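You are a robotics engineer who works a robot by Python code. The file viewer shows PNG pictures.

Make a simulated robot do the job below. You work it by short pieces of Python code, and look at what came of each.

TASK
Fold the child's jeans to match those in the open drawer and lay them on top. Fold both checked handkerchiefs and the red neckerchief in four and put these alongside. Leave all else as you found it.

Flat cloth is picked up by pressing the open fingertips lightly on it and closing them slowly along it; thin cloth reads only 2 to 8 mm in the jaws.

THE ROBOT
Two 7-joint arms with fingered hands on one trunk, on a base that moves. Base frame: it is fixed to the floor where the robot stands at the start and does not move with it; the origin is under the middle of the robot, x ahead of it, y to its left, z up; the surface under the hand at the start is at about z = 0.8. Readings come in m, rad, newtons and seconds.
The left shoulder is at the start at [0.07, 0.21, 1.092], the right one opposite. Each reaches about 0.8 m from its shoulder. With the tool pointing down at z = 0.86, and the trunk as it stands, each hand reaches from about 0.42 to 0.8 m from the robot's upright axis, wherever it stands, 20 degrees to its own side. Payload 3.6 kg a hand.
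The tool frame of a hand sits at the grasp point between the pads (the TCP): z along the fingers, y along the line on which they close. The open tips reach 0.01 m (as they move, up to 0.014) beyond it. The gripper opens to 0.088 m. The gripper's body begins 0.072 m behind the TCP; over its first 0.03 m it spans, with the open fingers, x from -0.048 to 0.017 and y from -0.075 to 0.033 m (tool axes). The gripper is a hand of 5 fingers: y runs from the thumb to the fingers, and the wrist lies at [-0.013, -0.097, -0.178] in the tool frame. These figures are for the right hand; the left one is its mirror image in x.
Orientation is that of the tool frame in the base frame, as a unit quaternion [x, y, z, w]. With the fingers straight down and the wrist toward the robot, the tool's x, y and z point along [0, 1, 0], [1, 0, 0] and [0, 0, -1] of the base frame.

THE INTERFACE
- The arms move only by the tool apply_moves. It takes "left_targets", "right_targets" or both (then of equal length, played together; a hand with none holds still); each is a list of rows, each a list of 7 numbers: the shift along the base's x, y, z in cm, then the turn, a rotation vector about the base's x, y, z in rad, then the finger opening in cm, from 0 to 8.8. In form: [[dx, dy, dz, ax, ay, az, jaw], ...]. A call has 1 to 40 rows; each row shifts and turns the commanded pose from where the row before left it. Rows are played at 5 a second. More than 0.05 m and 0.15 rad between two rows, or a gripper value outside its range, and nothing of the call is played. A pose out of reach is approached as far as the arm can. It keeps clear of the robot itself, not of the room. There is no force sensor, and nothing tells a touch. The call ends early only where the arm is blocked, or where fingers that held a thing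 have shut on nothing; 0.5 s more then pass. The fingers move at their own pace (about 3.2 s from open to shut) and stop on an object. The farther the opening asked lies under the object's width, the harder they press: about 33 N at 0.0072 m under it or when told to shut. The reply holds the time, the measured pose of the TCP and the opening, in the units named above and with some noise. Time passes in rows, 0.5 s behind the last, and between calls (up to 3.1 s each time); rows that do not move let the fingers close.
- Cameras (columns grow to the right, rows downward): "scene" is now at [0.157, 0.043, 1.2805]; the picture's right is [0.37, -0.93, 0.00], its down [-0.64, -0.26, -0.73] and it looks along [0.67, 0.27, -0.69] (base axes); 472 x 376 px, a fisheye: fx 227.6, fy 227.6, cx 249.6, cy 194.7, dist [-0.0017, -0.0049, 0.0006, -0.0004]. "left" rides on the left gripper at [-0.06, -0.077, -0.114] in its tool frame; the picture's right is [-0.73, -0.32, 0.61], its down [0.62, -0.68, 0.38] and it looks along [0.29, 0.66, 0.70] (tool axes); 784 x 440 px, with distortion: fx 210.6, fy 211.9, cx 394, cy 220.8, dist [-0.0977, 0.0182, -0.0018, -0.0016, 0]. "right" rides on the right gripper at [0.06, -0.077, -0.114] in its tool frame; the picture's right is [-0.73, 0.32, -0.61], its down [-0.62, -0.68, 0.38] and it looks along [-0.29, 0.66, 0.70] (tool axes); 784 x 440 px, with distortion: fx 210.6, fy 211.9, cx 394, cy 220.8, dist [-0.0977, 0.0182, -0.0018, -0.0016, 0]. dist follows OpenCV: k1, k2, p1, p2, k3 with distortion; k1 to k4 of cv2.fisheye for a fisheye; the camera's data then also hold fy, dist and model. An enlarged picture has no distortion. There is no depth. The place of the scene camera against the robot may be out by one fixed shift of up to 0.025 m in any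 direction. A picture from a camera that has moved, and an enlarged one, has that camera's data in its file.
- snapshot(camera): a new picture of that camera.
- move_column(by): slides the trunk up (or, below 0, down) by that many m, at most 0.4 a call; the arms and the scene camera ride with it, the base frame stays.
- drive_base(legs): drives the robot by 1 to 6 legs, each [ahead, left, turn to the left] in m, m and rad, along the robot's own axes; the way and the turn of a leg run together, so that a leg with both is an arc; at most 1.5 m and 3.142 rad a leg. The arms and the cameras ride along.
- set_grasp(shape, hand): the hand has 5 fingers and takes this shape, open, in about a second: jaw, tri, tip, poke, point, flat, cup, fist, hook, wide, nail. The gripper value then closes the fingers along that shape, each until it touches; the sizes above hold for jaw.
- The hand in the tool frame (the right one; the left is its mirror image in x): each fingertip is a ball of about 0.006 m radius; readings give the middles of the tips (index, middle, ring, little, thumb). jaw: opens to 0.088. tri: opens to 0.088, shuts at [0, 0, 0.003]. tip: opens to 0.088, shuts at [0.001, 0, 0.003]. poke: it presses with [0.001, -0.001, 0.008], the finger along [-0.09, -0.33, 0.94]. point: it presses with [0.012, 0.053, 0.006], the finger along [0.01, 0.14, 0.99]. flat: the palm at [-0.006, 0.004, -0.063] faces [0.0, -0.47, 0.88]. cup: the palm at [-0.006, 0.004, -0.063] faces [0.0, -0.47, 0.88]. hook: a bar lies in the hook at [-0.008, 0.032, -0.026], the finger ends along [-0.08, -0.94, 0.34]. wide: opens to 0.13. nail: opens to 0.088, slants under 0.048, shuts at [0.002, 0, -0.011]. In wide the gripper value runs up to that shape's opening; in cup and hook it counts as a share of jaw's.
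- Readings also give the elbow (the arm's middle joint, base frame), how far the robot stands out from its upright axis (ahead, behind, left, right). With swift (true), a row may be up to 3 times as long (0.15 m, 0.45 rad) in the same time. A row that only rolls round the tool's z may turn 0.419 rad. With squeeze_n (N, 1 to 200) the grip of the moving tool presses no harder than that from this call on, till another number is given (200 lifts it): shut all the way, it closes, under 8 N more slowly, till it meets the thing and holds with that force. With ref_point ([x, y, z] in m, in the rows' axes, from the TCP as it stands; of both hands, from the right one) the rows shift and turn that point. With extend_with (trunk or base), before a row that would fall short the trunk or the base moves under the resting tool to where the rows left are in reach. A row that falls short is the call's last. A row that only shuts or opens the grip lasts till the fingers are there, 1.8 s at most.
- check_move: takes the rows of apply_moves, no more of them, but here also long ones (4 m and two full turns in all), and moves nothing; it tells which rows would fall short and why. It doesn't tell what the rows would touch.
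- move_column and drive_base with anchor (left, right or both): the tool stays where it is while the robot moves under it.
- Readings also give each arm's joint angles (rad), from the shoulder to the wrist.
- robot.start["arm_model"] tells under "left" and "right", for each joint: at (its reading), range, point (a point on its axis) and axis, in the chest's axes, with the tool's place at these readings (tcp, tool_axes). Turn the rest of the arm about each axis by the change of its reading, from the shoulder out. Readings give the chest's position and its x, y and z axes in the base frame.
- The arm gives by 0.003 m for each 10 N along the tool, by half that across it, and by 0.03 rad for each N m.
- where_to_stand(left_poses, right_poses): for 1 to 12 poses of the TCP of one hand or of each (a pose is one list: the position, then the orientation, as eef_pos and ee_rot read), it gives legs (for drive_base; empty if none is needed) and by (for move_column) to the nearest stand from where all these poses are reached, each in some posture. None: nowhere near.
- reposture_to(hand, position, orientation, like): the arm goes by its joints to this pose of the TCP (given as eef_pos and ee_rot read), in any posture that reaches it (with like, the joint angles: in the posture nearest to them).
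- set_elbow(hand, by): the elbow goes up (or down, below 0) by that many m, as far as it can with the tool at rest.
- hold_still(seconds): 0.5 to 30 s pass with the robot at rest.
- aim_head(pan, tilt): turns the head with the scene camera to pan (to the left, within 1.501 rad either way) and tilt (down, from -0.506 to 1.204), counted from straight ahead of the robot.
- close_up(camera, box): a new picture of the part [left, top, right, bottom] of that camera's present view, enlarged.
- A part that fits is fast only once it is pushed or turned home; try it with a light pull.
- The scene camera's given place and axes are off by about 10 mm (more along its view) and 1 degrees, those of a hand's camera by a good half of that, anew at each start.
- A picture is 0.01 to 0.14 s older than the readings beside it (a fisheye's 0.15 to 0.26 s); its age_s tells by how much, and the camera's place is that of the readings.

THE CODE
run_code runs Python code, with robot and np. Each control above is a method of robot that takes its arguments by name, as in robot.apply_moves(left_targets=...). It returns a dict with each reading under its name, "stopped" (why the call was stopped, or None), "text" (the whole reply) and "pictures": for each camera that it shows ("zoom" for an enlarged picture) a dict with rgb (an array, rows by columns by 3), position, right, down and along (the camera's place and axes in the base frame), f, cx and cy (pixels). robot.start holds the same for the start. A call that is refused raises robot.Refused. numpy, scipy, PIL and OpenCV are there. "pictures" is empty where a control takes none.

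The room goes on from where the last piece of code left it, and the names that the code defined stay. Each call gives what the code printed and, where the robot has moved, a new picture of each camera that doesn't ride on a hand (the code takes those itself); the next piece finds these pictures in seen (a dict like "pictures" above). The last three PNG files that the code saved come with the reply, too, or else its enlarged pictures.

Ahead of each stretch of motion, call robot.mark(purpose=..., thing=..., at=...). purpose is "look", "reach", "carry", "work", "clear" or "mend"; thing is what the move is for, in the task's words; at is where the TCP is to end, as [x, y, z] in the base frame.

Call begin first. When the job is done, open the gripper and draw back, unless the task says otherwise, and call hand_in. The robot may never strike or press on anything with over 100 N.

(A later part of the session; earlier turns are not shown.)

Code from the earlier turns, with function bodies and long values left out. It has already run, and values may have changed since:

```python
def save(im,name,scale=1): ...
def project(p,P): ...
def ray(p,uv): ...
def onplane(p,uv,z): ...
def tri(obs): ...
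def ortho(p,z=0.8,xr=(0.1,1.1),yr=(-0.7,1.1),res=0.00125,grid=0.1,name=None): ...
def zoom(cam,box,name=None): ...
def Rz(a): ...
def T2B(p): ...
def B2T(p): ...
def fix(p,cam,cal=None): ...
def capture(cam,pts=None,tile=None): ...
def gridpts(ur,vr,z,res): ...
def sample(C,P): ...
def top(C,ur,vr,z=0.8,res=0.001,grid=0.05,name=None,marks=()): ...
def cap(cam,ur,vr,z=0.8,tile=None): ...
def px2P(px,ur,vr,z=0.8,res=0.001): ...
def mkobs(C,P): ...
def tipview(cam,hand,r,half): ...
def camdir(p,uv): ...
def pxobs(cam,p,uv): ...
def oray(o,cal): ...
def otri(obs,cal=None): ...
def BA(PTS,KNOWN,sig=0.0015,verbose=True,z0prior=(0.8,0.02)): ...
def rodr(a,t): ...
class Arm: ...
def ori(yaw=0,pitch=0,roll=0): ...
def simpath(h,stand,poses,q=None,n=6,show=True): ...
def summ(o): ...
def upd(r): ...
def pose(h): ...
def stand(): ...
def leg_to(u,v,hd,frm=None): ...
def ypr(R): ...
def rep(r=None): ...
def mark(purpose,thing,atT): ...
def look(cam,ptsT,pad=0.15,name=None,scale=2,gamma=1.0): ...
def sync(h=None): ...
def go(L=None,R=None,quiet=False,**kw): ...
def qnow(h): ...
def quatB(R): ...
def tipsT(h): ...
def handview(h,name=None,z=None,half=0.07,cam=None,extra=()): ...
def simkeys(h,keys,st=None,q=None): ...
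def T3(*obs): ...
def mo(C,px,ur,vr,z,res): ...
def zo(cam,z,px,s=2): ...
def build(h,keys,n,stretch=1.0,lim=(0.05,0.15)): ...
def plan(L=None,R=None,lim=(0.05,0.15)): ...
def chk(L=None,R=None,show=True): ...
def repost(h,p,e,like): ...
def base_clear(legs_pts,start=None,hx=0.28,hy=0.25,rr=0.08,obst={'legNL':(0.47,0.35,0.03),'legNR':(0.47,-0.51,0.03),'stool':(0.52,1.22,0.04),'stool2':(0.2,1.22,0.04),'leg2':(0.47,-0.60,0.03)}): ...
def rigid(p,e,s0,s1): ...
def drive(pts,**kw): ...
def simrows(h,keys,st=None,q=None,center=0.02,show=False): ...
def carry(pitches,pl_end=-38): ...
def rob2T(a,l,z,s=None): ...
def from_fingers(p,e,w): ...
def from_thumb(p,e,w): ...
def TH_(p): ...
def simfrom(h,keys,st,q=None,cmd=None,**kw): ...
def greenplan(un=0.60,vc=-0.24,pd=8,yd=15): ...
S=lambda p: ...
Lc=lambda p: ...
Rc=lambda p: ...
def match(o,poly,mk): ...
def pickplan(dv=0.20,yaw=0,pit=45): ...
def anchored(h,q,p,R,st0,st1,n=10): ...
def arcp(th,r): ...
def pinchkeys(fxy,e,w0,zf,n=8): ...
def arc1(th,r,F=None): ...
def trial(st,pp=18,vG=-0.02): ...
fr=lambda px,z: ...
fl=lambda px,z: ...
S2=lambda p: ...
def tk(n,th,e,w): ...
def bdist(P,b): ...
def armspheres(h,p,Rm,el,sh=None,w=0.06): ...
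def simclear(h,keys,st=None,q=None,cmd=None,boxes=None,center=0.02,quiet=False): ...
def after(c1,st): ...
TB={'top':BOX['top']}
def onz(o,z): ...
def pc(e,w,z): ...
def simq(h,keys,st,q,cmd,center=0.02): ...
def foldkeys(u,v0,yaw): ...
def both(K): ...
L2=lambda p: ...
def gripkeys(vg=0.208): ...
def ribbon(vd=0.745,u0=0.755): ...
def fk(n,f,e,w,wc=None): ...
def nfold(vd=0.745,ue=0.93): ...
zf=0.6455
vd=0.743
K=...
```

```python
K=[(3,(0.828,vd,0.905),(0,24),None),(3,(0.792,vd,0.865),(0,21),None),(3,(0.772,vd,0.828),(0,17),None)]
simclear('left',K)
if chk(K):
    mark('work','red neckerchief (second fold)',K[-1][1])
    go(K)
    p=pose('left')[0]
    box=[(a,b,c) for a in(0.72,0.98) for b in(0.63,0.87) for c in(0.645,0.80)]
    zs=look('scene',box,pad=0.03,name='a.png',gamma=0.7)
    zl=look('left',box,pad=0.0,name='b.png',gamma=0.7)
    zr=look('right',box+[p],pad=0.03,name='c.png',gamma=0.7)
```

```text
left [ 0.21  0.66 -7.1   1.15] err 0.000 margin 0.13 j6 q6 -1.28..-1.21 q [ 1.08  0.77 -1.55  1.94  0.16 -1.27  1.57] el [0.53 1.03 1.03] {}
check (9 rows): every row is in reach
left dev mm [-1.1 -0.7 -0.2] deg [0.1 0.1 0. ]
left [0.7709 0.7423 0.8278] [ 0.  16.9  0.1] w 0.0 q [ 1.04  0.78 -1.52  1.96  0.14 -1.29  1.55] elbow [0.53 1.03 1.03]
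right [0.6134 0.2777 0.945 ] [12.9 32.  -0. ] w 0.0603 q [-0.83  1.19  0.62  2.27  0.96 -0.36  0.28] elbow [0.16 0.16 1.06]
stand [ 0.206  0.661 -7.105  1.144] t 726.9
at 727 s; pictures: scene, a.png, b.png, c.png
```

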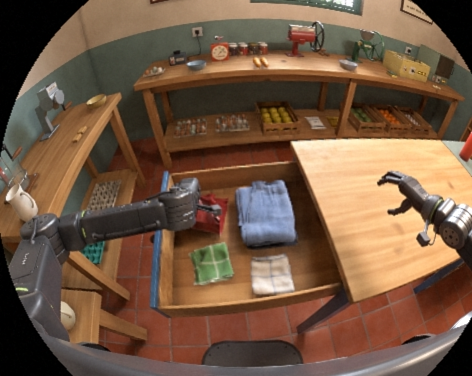

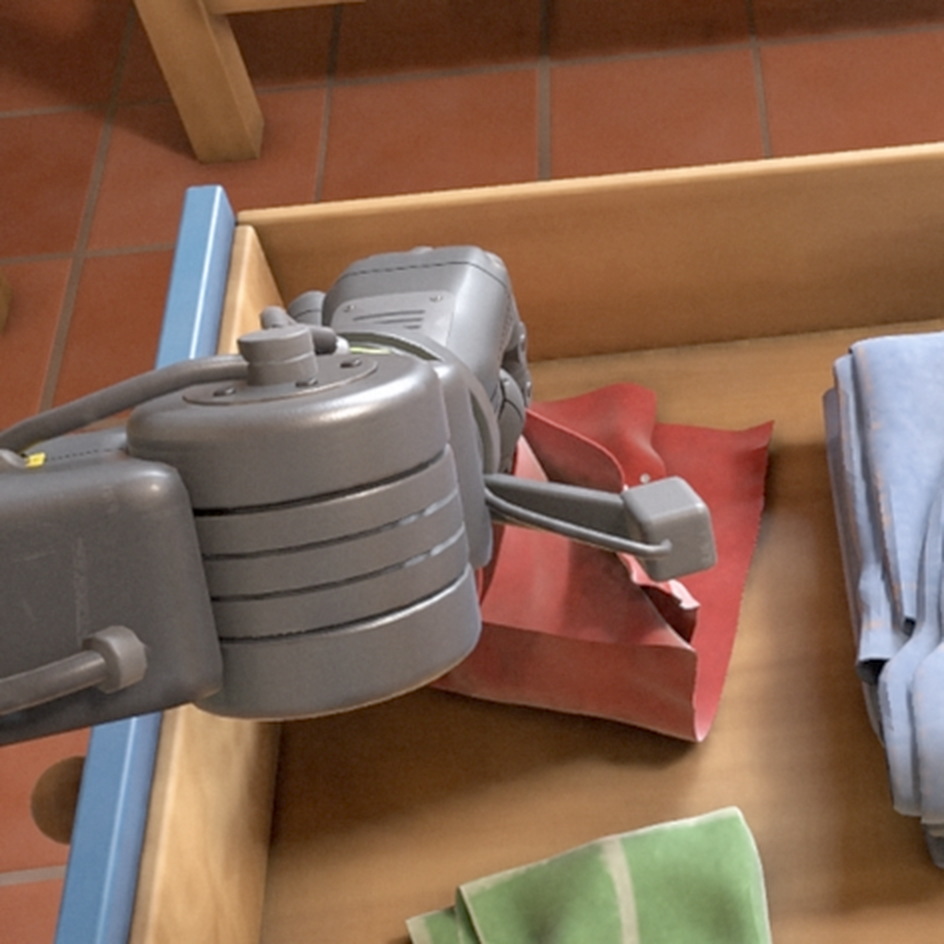

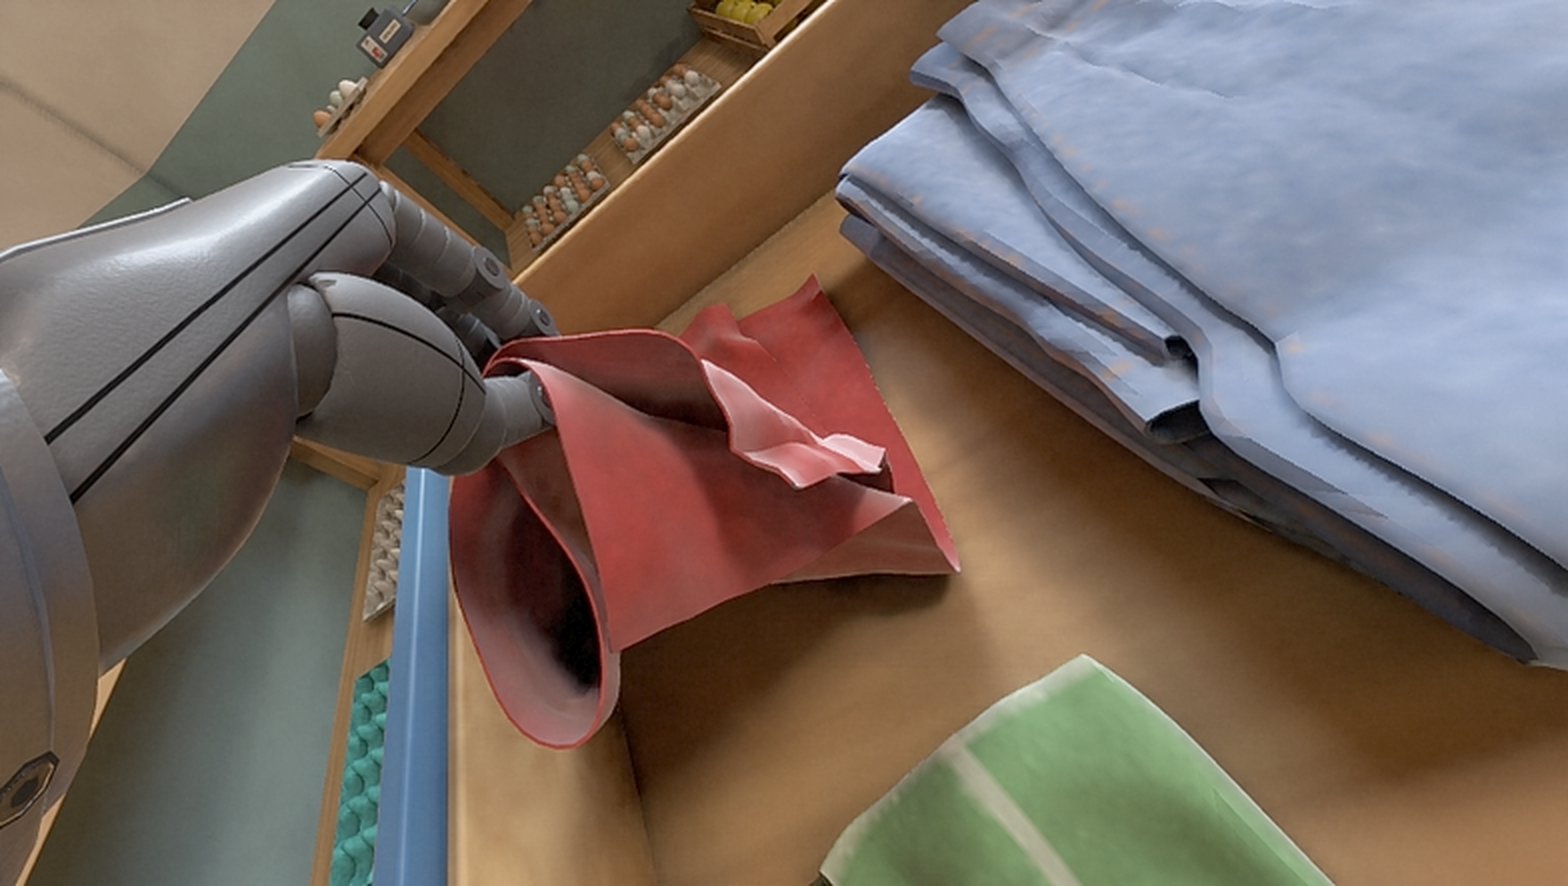

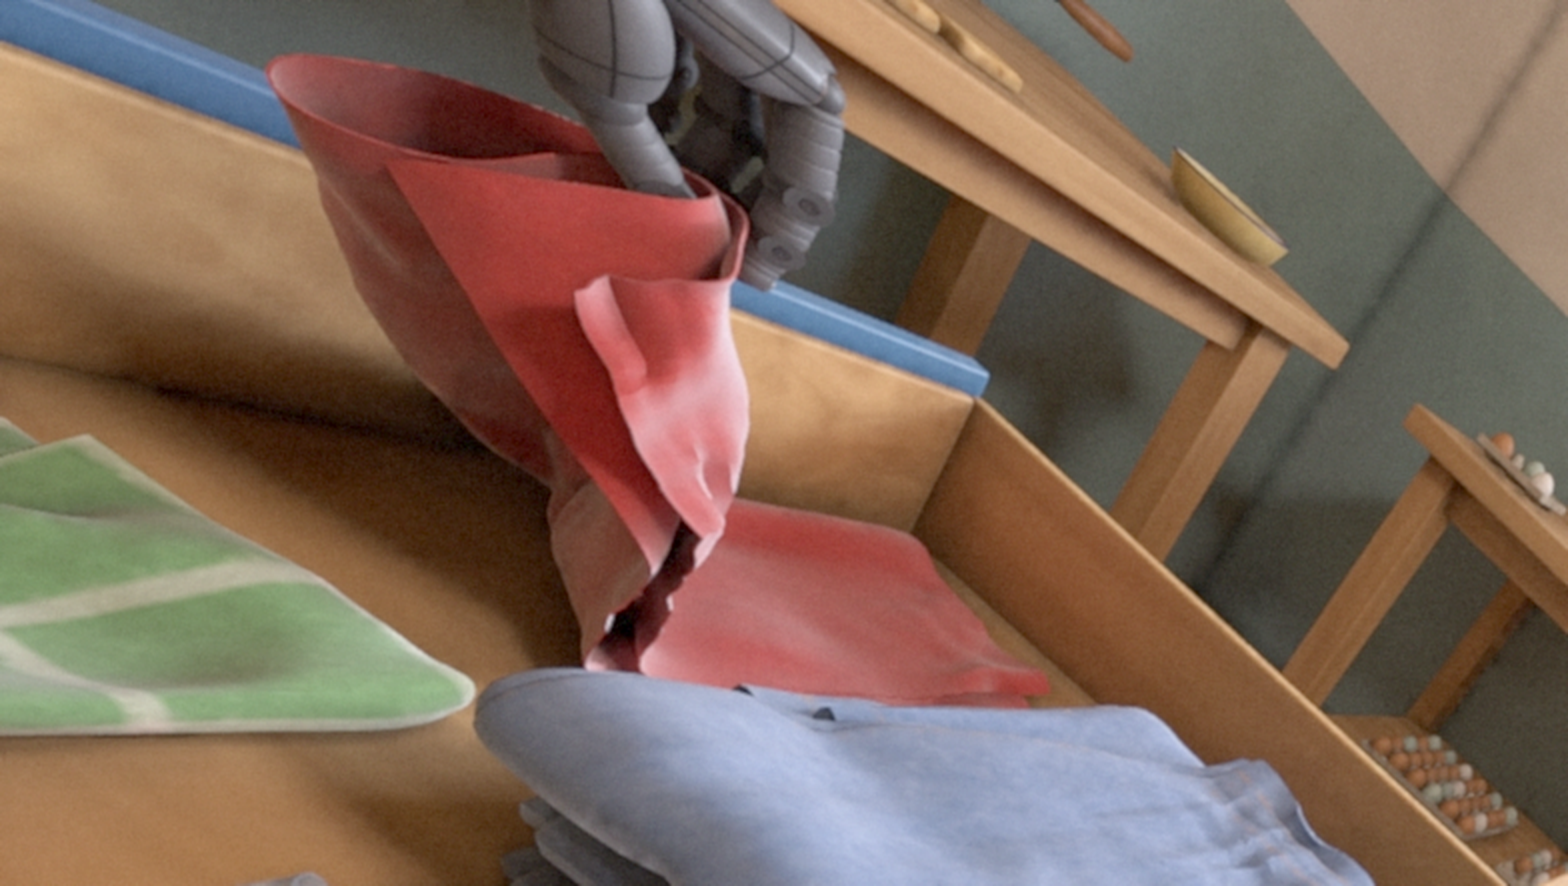

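```python
print('A',T3(S((655,392)),Lc((722,305)),Rc((1048,692))))
print('D',T3(S((773,421)),Lc((815,275))),onz(S((773,421)),0.65))
print('bend open',T3(S((700,741)),Lc((958,572))),onz(S((700,741)),0.652))
print('bend spine',onz(S((440,688)),0.66))
print('spine far',onz(Rc((912,535)),0.67),onz(Rc((912,535)),0.66),'spine mid',onz(Rc((740,498)),0.67))
zs=look('scene',[(a,b,0.65) for a in(0.76,0.96) for b in(0.64,0.80)],pad=0.03,name='a.png',gamma=0.6)
zl=look('left',[(a,b,0.65) for a in(0.76,0.96) for b in(0.64,0.76)],pad=0.03,name='b.png',gamma=0.6)
zr=look('right',[(a,b,c) for a in(0.76,0.96) for b in(0.68,0.85) for c in (0.65,0.7)],pad=0.03,name='c.png',gamma=0.6)
```

```text
A (array([0.938, 0.707, 0.655]), array([0.9, 0.4, 0.7]))
D (array([0.916, 0.654, 0.651]), array([1.2, 1.2])) [0.918 0.654 0.65 ]
bend open (array([0.748, 0.694, 0.665]), array([0.4, 0.4])) [0.756 0.695 0.652]
bend spine [0.79  0.796 0.66 ]
spine far [0.941 0.827 0.67 ] [0.955 0.843 0.66 ] spine mid [0.867 0.829 0.67 ]
at 727 s; pictures: a.png, b.png, c.png
```

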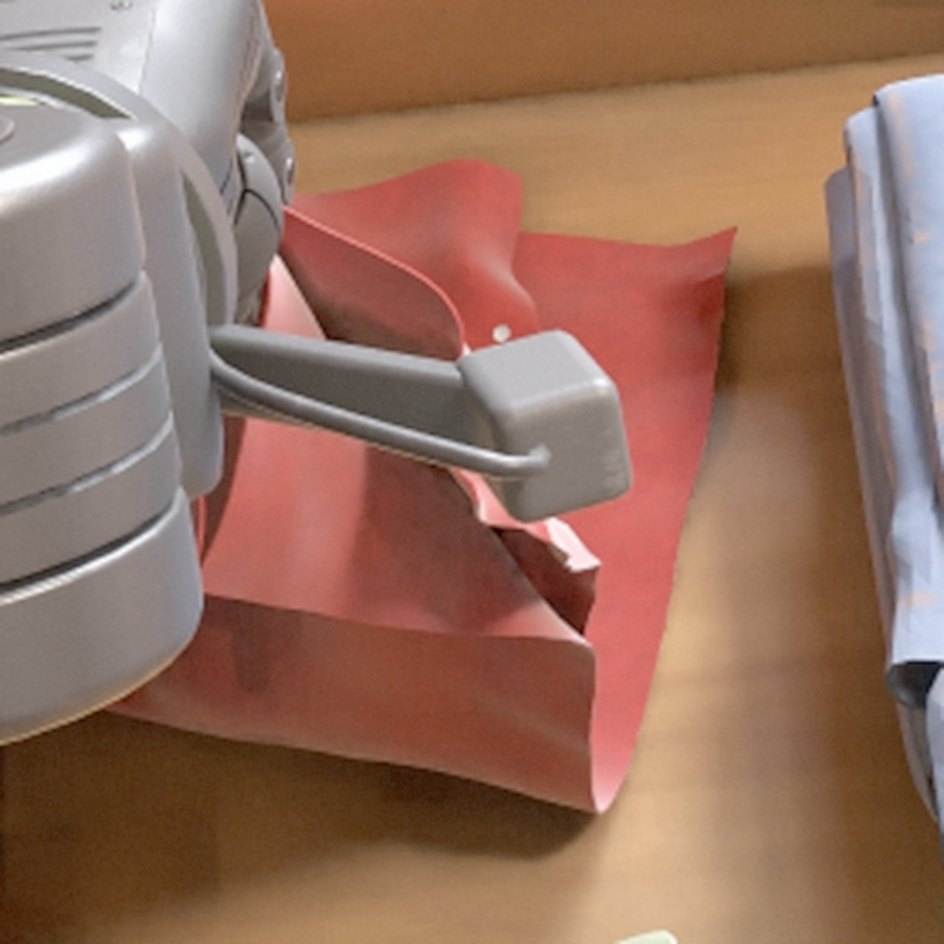

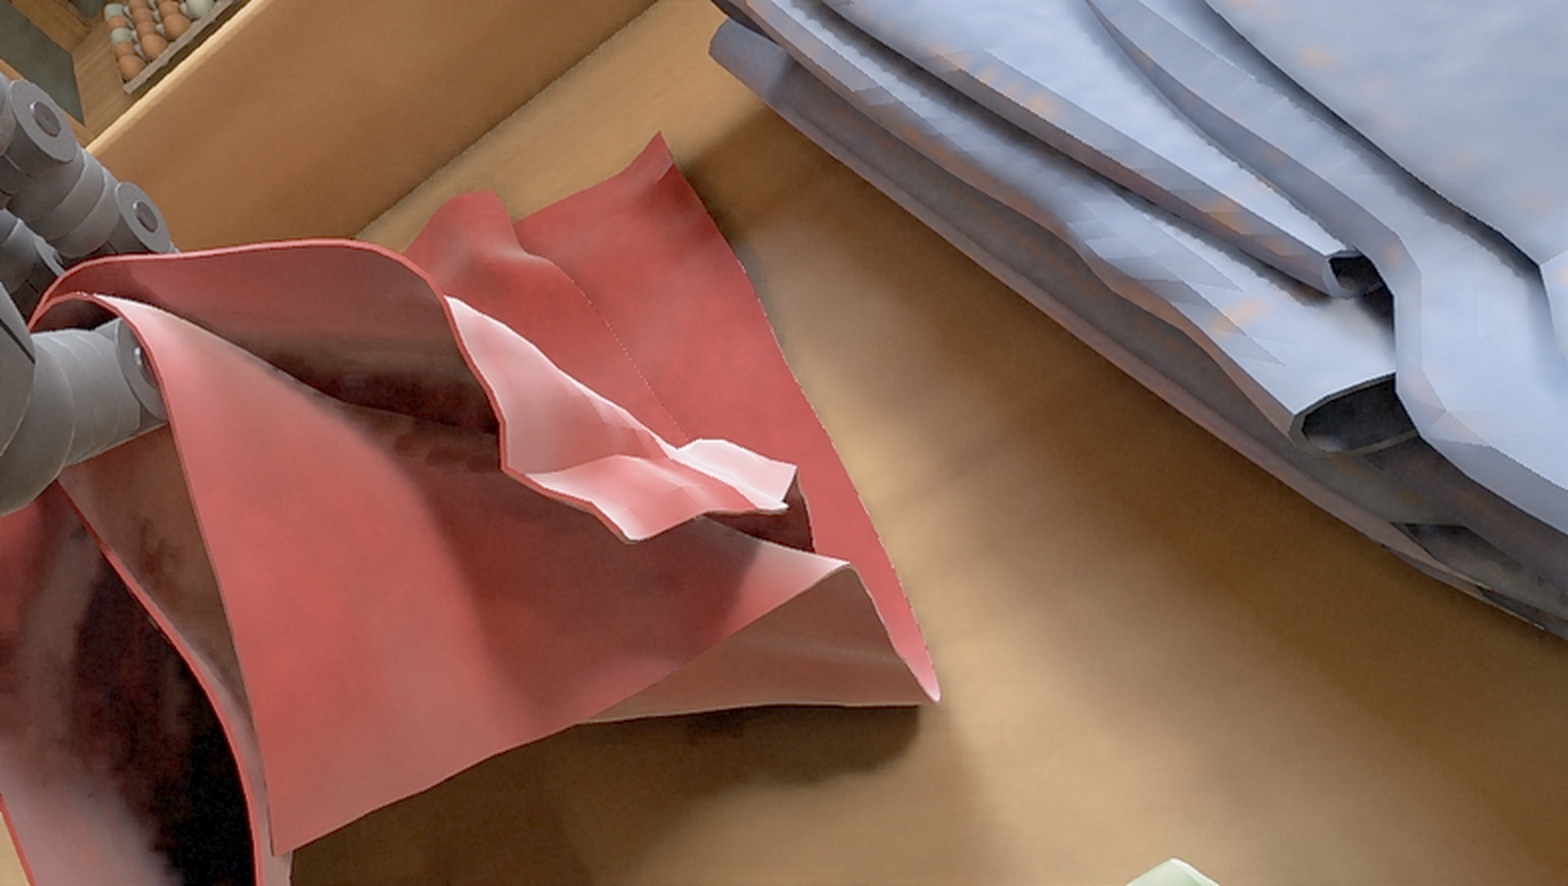

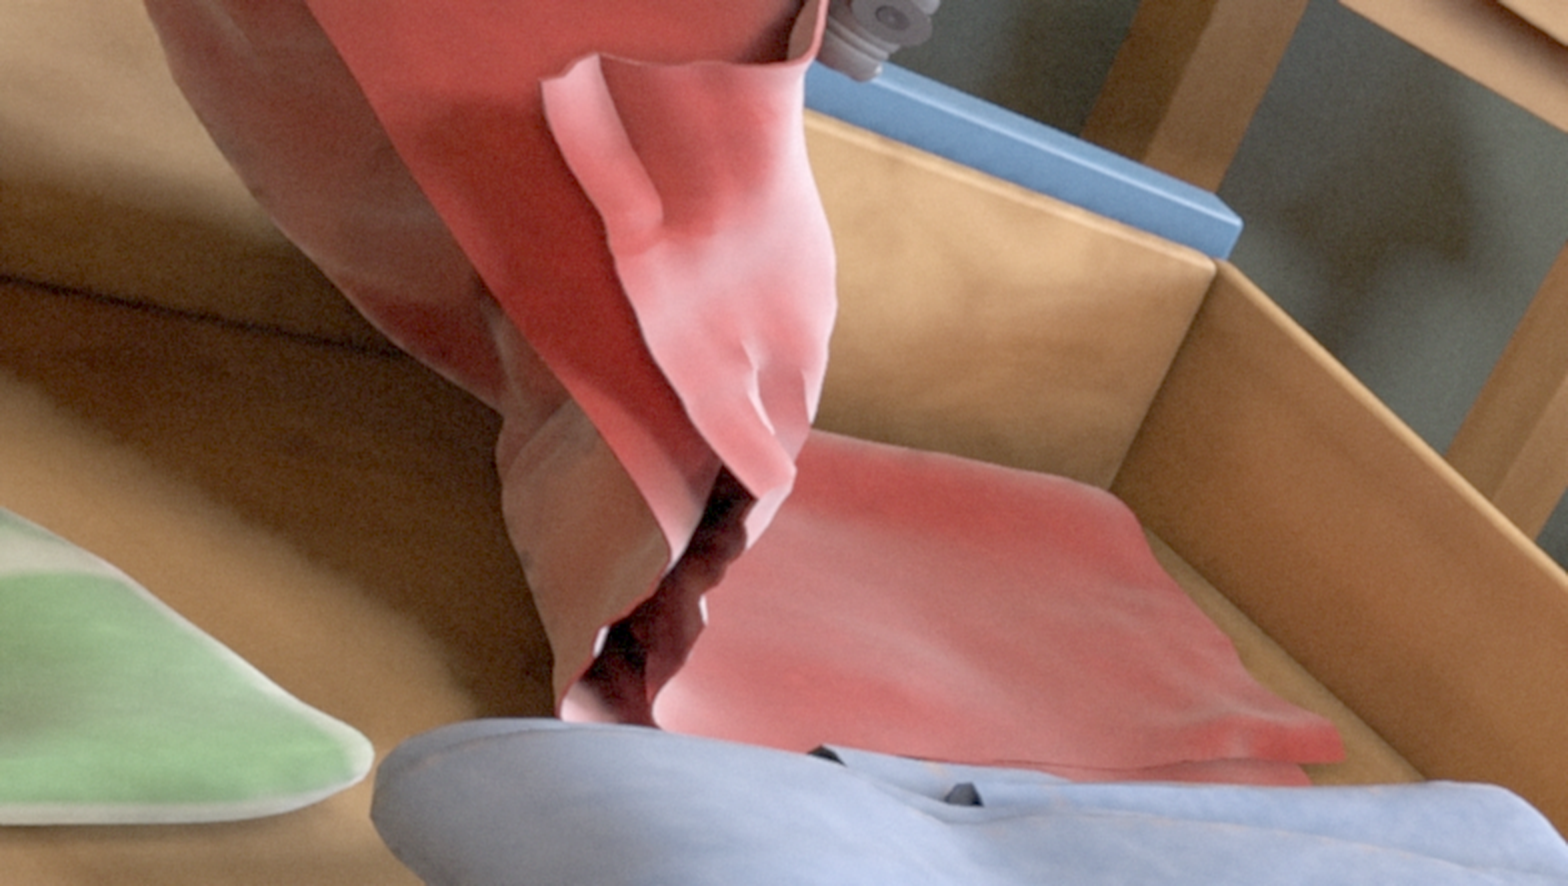

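```python
up=[(3,(0.80,vd,0.90),(0,20),None),(4,(0.85,vd,1.0),(0,22),None),(5,(0.86,0.77,1.165),(-5,22),None)]
q1,c1=simclear('left',up)
s0=stand()
def moved(c,s_from,s_to):
    d=Rz(np.radians(s_to[2]-s_from[2])); return [np.array([s_to[0],s_to[1],s_to[3]])+d@(c[0]-np.array([s_from[0],s_from[1],s_from[3]])),d@c[1],c[2]]
for stA,vt in [((0.08,0.0,8,1.145),0.25),((0.08,0.03,8,1.145),0.26),((0.08,0.0,12,1.145),0.25),((0.08,-0.03,12,1.145),0.25)]:
    cA=moved(c1,s0,stA); print('--- arrive',cA[0].round(3),base_clear([(0.08,0.51,0),stA[:3]])[1])
    lay=[(4,(0.77,vt,1.15),(0,28),None),(3,(0.74,vt,1.122),(0,28),None),(5,(0.65,vt,1.04),(0,30),None),(6,(0.51,vt,0.935),(0,38),None)]
    q2,c2=simclear('left',lay,st=stA,q=q1,cmd=cA,boxes=TB)
    stB=(stA[0]-0.19,stA[1],stA[2],stA[3]); cB=moved(c2,stA,stB)
    fold=[(4,(0.40,vt,0.955),(0,25),None),(4,(0.47,vt,0.925),(0,14),None),(4,(0.525,vt,0.87),(0,5),None),(3,(0.545,vt,0.825),(0,0),None),(4,(0.52,vt,0.89),(0,15),0.06),(6,(0.335,vt,0.83),(0,55),0.086)]
    q3,c3=simclear('left',fold,st=stB,q=q2,cmd=cB,boxes=TB)
    simclear('left',gripkeys(vt),st=stB,q=q3,cmd=c3,boxes=TB)
    for yw in (45,60):
        simclear('right',[(10,(0.53,vt-0.08,0.86),(yw,15),0.06),(3,(0.55,vt-0.05,0.81),(yw,5),0.06)],st=stB,boxes=TB)
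```

```text
left [ 0.21  0.66 -7.1   1.14] err 0.000 margin 0.10 j6 q6 -1.31..-1.28 q [ 1.78  0.79 -1.38  1.7   0.92 -1.28  0.99] el [0.55 1.03 1.2 ] {}
--- arrive [0.683 0.275 1.166] {'legNL': 0.033, 'legNR': 0.296, 'stool': 0.308, 'stool2': 0.267, 'leg2': 0.379}
left [0.08 0.   8.   1.14] err 0.000 margin 0.03 j4 q6 -1.20..-0.92 q [ 1.05  1.25 -1.61  2.48 -0.32 -1.12  1.65] el [0.18 0.51 1.08] {}
left [-0.11  0.    8.    1.14] err 0.000 margin 0.06 j4 q6 -1.12..-0.79 q [ 0.56  1.03 -1.5   2.05 -1.14 -1.12  2.06] el [-0.01  0.48  0.99] {'top': (0.043, 'little', 14)}
left [-0.11  0.    8.    1.14] err 0.000 margin 0.31 j6 q6 -1.10..-0.90 q [ 0.6   0.87 -1.36  1.79 -0.99 -0.9   2.02] el [0.03 0.45 0.97] {'top': (0.028, 'little', 14)}
right [-0.11  0.    8.    1.14] err 0.009 margin 0.03 j2 q6 -0.91..-0.39 q [ 1.24 -0.37 -1.14  0.08  1.21 -0.59 -0.31] el [ 0.23 -0.03  1.07] {'top': (0.027, 'thumb', 15)}
right [-0.11  0.    8.    1.14] err 0.032 margin 0.02 j4 q6 -0.79..-0.37 q [ 1.24 -0.35 -1.19  0.05  1.58 -0.7  -0.8 ] el [ 0.23 -0.03  1.06] {'top': (0.027, 'thumb', 15)}
--- arrive [0.683 0.305 1.166] {'legNL': 0.033, 'legNR': 0.323, 'stool': 0.308, 'stool2': 0.267, 'leg2': 0.408}
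left [0.08 0.03 8.   1.14] err 0.000 margin 0.02 j4 q6 -1.21..-0.95 q [ 1.08  1.17 -1.65  2.5  -0.32 -1.2   1.64] el [0.21 0.53 1.08] {}
left [-0.11  0.03  8.    1.14] err 0.000 margin 0.05 j4 q6 -1.18..-0.80 q [ 0.61  0.98 -1.57  2.06 -1.11 -1.18  2.02] el [0.01 0.5  0.99] {'top': (0.043, 'little', 14)}
left [-0.11  0.03  8.    1.14] err 0.000 margin 0.26 j6 q6 -1.16..-0.94 q [ 0.63  0.83 -1.4   1.8  -0.96 -0.94  1.98] el [0.04 0.47 0.96] {'top': (0.028, 'little', 14)}
right [-0.11  0.03  8.    1.14] err 0.000 margin 0.19 j2 q6 -0.90..-0.39 q [ 1.14 -0.21 -0.96  0.42  0.87 -0.71 -0.15] el [ 0.25 -0.04  1.04] {'top': (0.027, 'thumb', 14)}
right [-0.11  0.03  8.    1.14] err 0.018 margin 0.23 j2 q6 -0.78..-0.37 q [ 1.19 -0.17 -1.2   0.37  1.42 -0.72 -0.59] el [ 0.25 -0.05  1.04] {'top': (0.027, 'thumb', 14)}
--- arrive [0.662 0.317 1.166] {'legNL': 0.033, 'legNR': 0.307, 'stool': 0.308, 'stool2': 0.267, 'leg2': 0.391}
left [ 0.08  0.   12.    1.14] err 0.000 margin 0.07 j4 q6 -1.20..-0.89 q [ 1.05  1.15 -1.58  2.44 -0.28 -1.1   1.6 ] el [0.18 0.51 1.07] {}
left [-0.11  0.   12.    1.14] err 0.000 margin 0.11 j4 q6 -1.08..-0.78 q [ 0.57  0.96 -1.46  2.01 -1.13 -1.04  2.03] el [-0.03  0.47  0.98] {'top': (0.043, 'little', 14)}
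left [-0.11  0.   12.    1.14] err 0.000 margin 0.39 j6 q6 -1.03..-0.84 q [ 0.63  0.79 -1.36  1.74 -0.98 -0.84  1.98] el [0.01 0.44 0.96] {'top': (0.028, 'little', 14)}
right [-0.11  0.   12.    1.14] err 0.000 margin 0.26 j4 q6 -0.91..-0.39 q [ 1.1  -0.13 -0.94  0.53  0.79 -0.75 -0.04] el [ 0.26 -0.07  1.03] {'top': (0.027, 'thumb', 14)}
right [-0.11  0.   12.    1.14] err 0.005 margin 0.08 j4 q6 -0.78..-0.37 q [ 1.24 -0.25 -0.97  0.12  1.35 -0.71 -0.75] el [ 0.25 -0.04  1.07] {'top': (0.027, 'thumb', 14)}
--- arrive [0.662 0.287 1.166] {'legNL': 0.033, 'legNR': 0.279, 'stool': 0.308, 'stool2': 0.267, 'leg2': 0.363}
left [ 0.08 -0.03 12.    1.14] err 0.000 margin 0.10 j4 q6 -1.19..-0.86 q [ 1.    1.25 -1.51  2.41 -0.28 -0.97  1.61] el [0.15 0.49 1.08] {}
left [-0.11 -0.03 12.    1.14] err 0.000 margin 0.14 j4 q6 -0.96..-0.73 q [ 0.46  1.02 -1.32  1.99 -1.19 -0.94  2.09] el [-0.05  0.45  0.98] {'top': (0.043, 'little', 14)}
left [-0.11 -0.03 12.    1.14] err 0.000 margin 0.49 j6 q6 -0.93..-0.74 q [ 0.56  0.83 -1.25  1.72 -1.04 -0.74  2.03] el [-0.    0.42  0.96] {'top': (0.028, 'little', 14)}
right [-0.11 -0.03 12.    1.14] err 0.013 margin 0.16 j2 q6 -0.93..-0.40 q [ 1.21 -0.24 -1.32  0.32  1.16 -0.62 -0.03] el [ 0.25 -0.07  1.05] {'top': (0.027, 'thumb', 15)}
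right [-0.11 -0.03 12.    1.14] err 0.032 margin 0.02 j4 q6 -0.80..-0.38 q [ 1.24 -0.32 -1.23  0.06  1.59 -0.68 -0.73] el [ 0.24 -0.05  1.06] {'top': (0.027, 'thumb', 15)}
at 727 s; pictures: none, as the robot has not moved
```

```python
if chk(up):
    mark('mend','red neckerchief (layers landed skewed)',(0.77,0.245,1.15))
    go(up,quiet=True)
    p=pose('left')[0]
    box=[p+[a,b,c] for a in(-0.07,0.07) for b in(-0.11,0.11) for c in(0.02,-0.37)]
    zs=look('scene',box,pad=0.03,name='a.png',gamma=0.7)
    zr=look('right',box,pad=0.03,name='c.png',gamma=0.7)
    zl=look('left',box,pad=0.03,name='b.png',gamma=0.7)
    rep()
```

```text
check (12 rows): every row is in reach
left [0.859  0.7696 1.1649] [-5.2 21.9  0.2] w 0.0 q [ 1.84  0.81 -1.46  1.74  0.95 -1.26  1.02] elbow [0.55 1.03 1.21]
right [0.6133 0.2778 0.945 ] [12.9 32.  -0. ] w 0.0603 q [-0.83  1.19  0.62  2.27  0.96 -0.36  0.28] elbow [0.16 0.16 1.06]
stand [ 0.206  0.661 -7.105  1.144] t 730.4
at 732 s; pictures: scene, a.png, c.png, b.png
```

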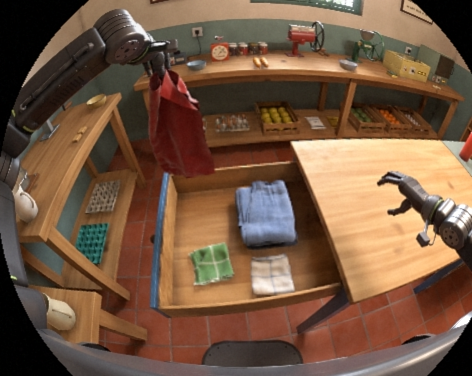

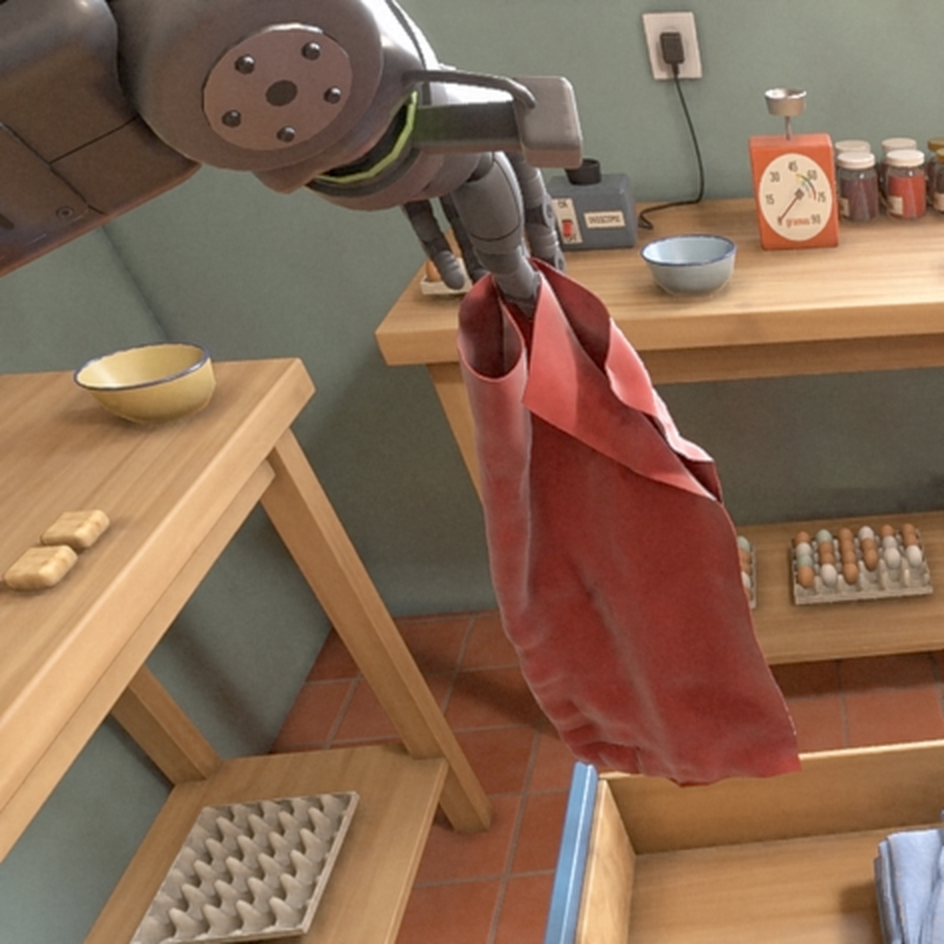

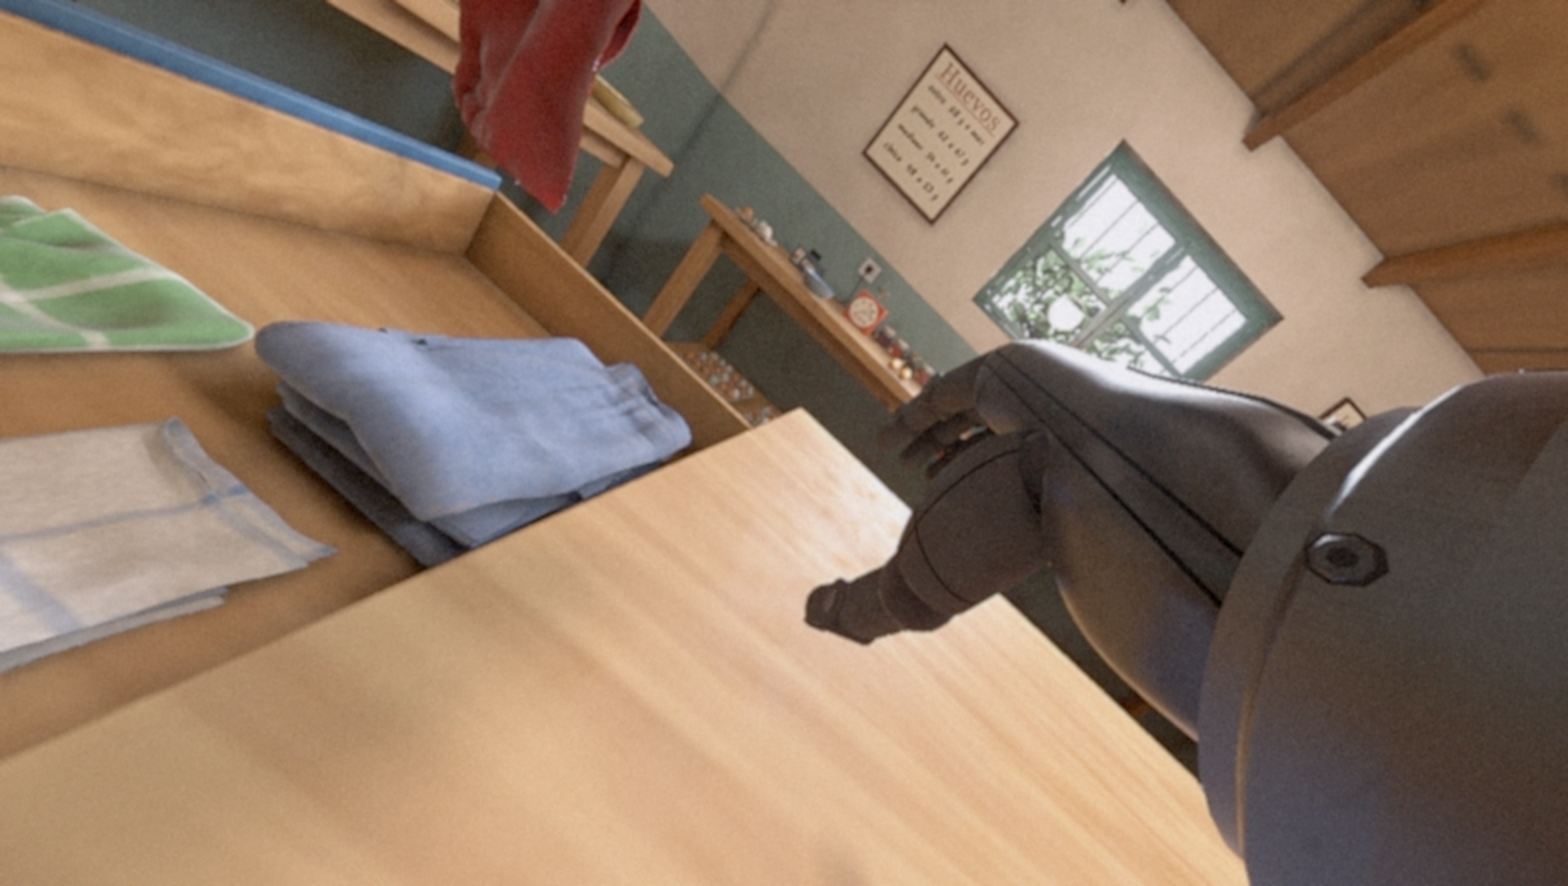

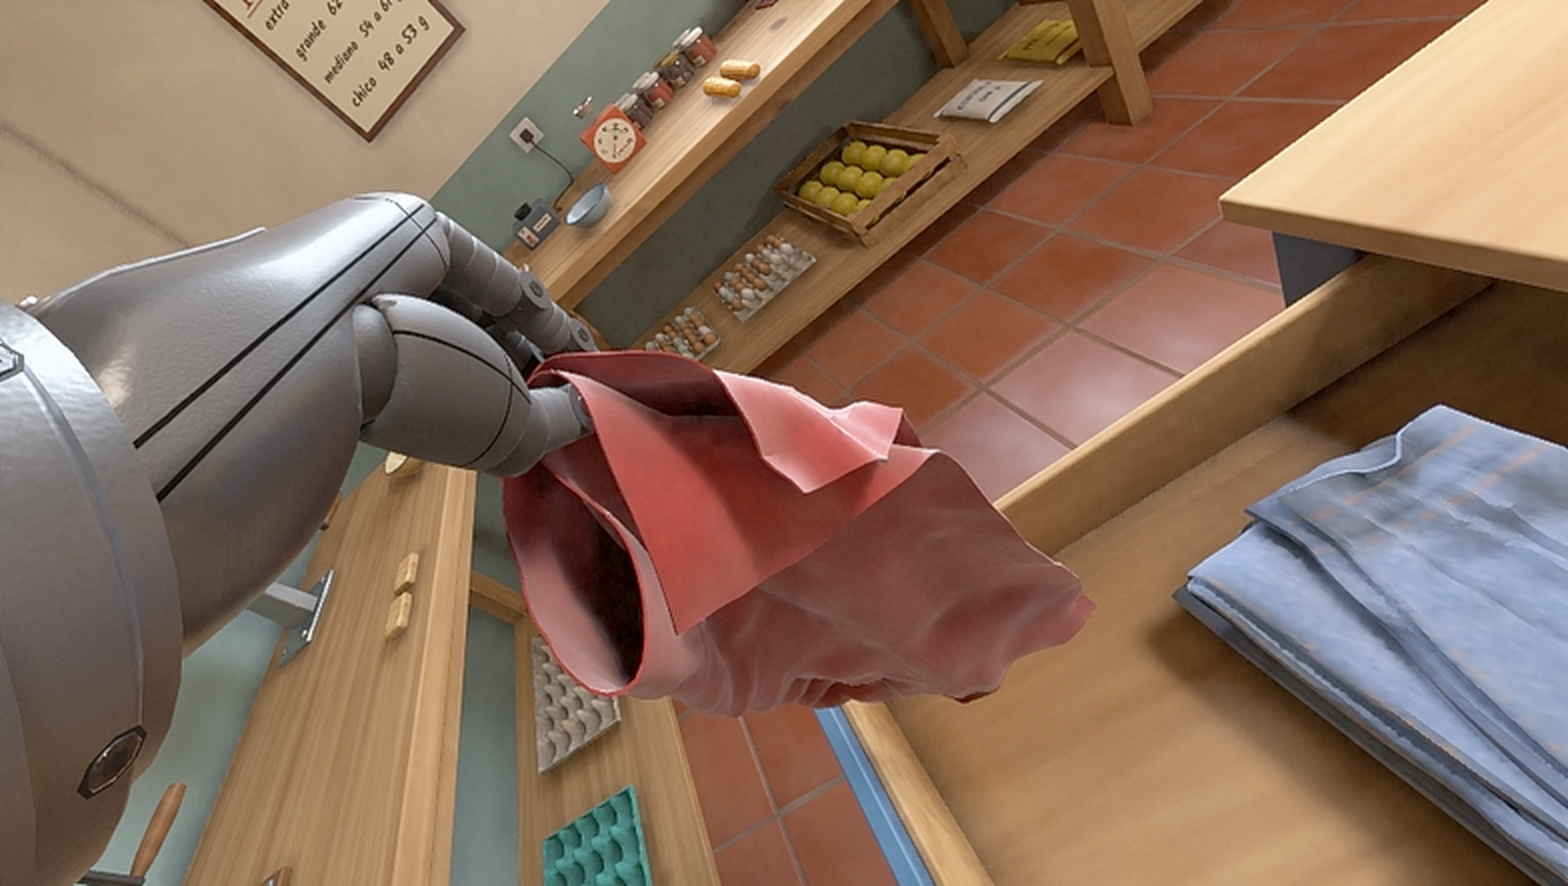

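```python
stA=(0.08,0.01,12,1.145); vt=0.245
mark('carry','red neckerchief',(0.76,vt,1.15))
drive([(0.08,0.51,0),stA[:3]])
lay=[(4,(0.775,vt,1.155),(0,28),None),(2,(0.762,vt,1.132),(0,28),None),(3,(0.72,vt,1.112),(0,28),None),(4,(0.64,vt,1.06),(0,30),None),(6,(0.525,vt,0.955),(0,34),None)]
simclear('left',lay,boxes=TB)
if chk(lay):
    mark('work','red neckerchief (second fold)',lay[-1][1])
    go(lay)
    box=[(a,b,c) for a in(0.5,0.8) for b in(0.13,0.36) for c in(0.8,0.9)]
    zs=look('scene',box,pad=0.03,name='a.png',gamma=0.75)
    zl=look('left',box,pad=0.0,name='b.png',gamma=0.75)
    zr=look('right',box,pad=0.03,name='c.png',gamma=0.75)
```

```text
{'legNL': 0.033, 'legNR': 0.316, 'stool': 0.308, 'stool2': 0.267, 'leg2': 0.401}
left [0.6595 0.3297 1.1652] [14.2 22.   0.3] w 0.0 q [ 1.84  0.81 -1.46  1.74  0.95 -1.26  1.02] elbow [0.28 0.47 1.21]
right [ 0.5904 -0.2151  0.9448] [32.4 32.  -0.1] w 0.0603 q [-0.83  1.19  0.62  2.27  0.96 -0.36  0.28] elbow [ 0.2  -0.48  1.06]
stand [8.0000e-02 7.0000e-03 1.2032e+01 1.1440e+00] t 736.6
left [8.000e-02 1.000e-02 1.203e+01 1.140e+00] err 0.000 margin 0.09 j4 q6 -1.17..-0.87 q [ 1.27  1.08 -1.65  2.43 -0.05 -1.15  1.55] el [0.21 0.51 1.09] {}
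check (19 rows): every row is in reach
left dev mm [-1.4 -0.1  0.1] deg [0.1 0.1 0. ]
left [0.5236 0.2449 0.9551] [-0.  33.9  0.1] w 0.0 q [ 1.24  1.07 -1.63  2.45 -0.05 -1.18  1.54] elbow [0.21 0.52 1.09]
right [ 0.5903 -0.2146  0.9451] [32.3 32.   0.1] w 0.0603 q [-0.82  1.19  0.61  2.27  0.95 -0.36  0.28] elbow [ 0.2  -0.48  1.06]
stand [8.0000e-02 7.0000e-03 1.2032e+01 1.1450e+00] t 741.5
at 742 s; pictures: scene, a.png, b.png, c.png
```

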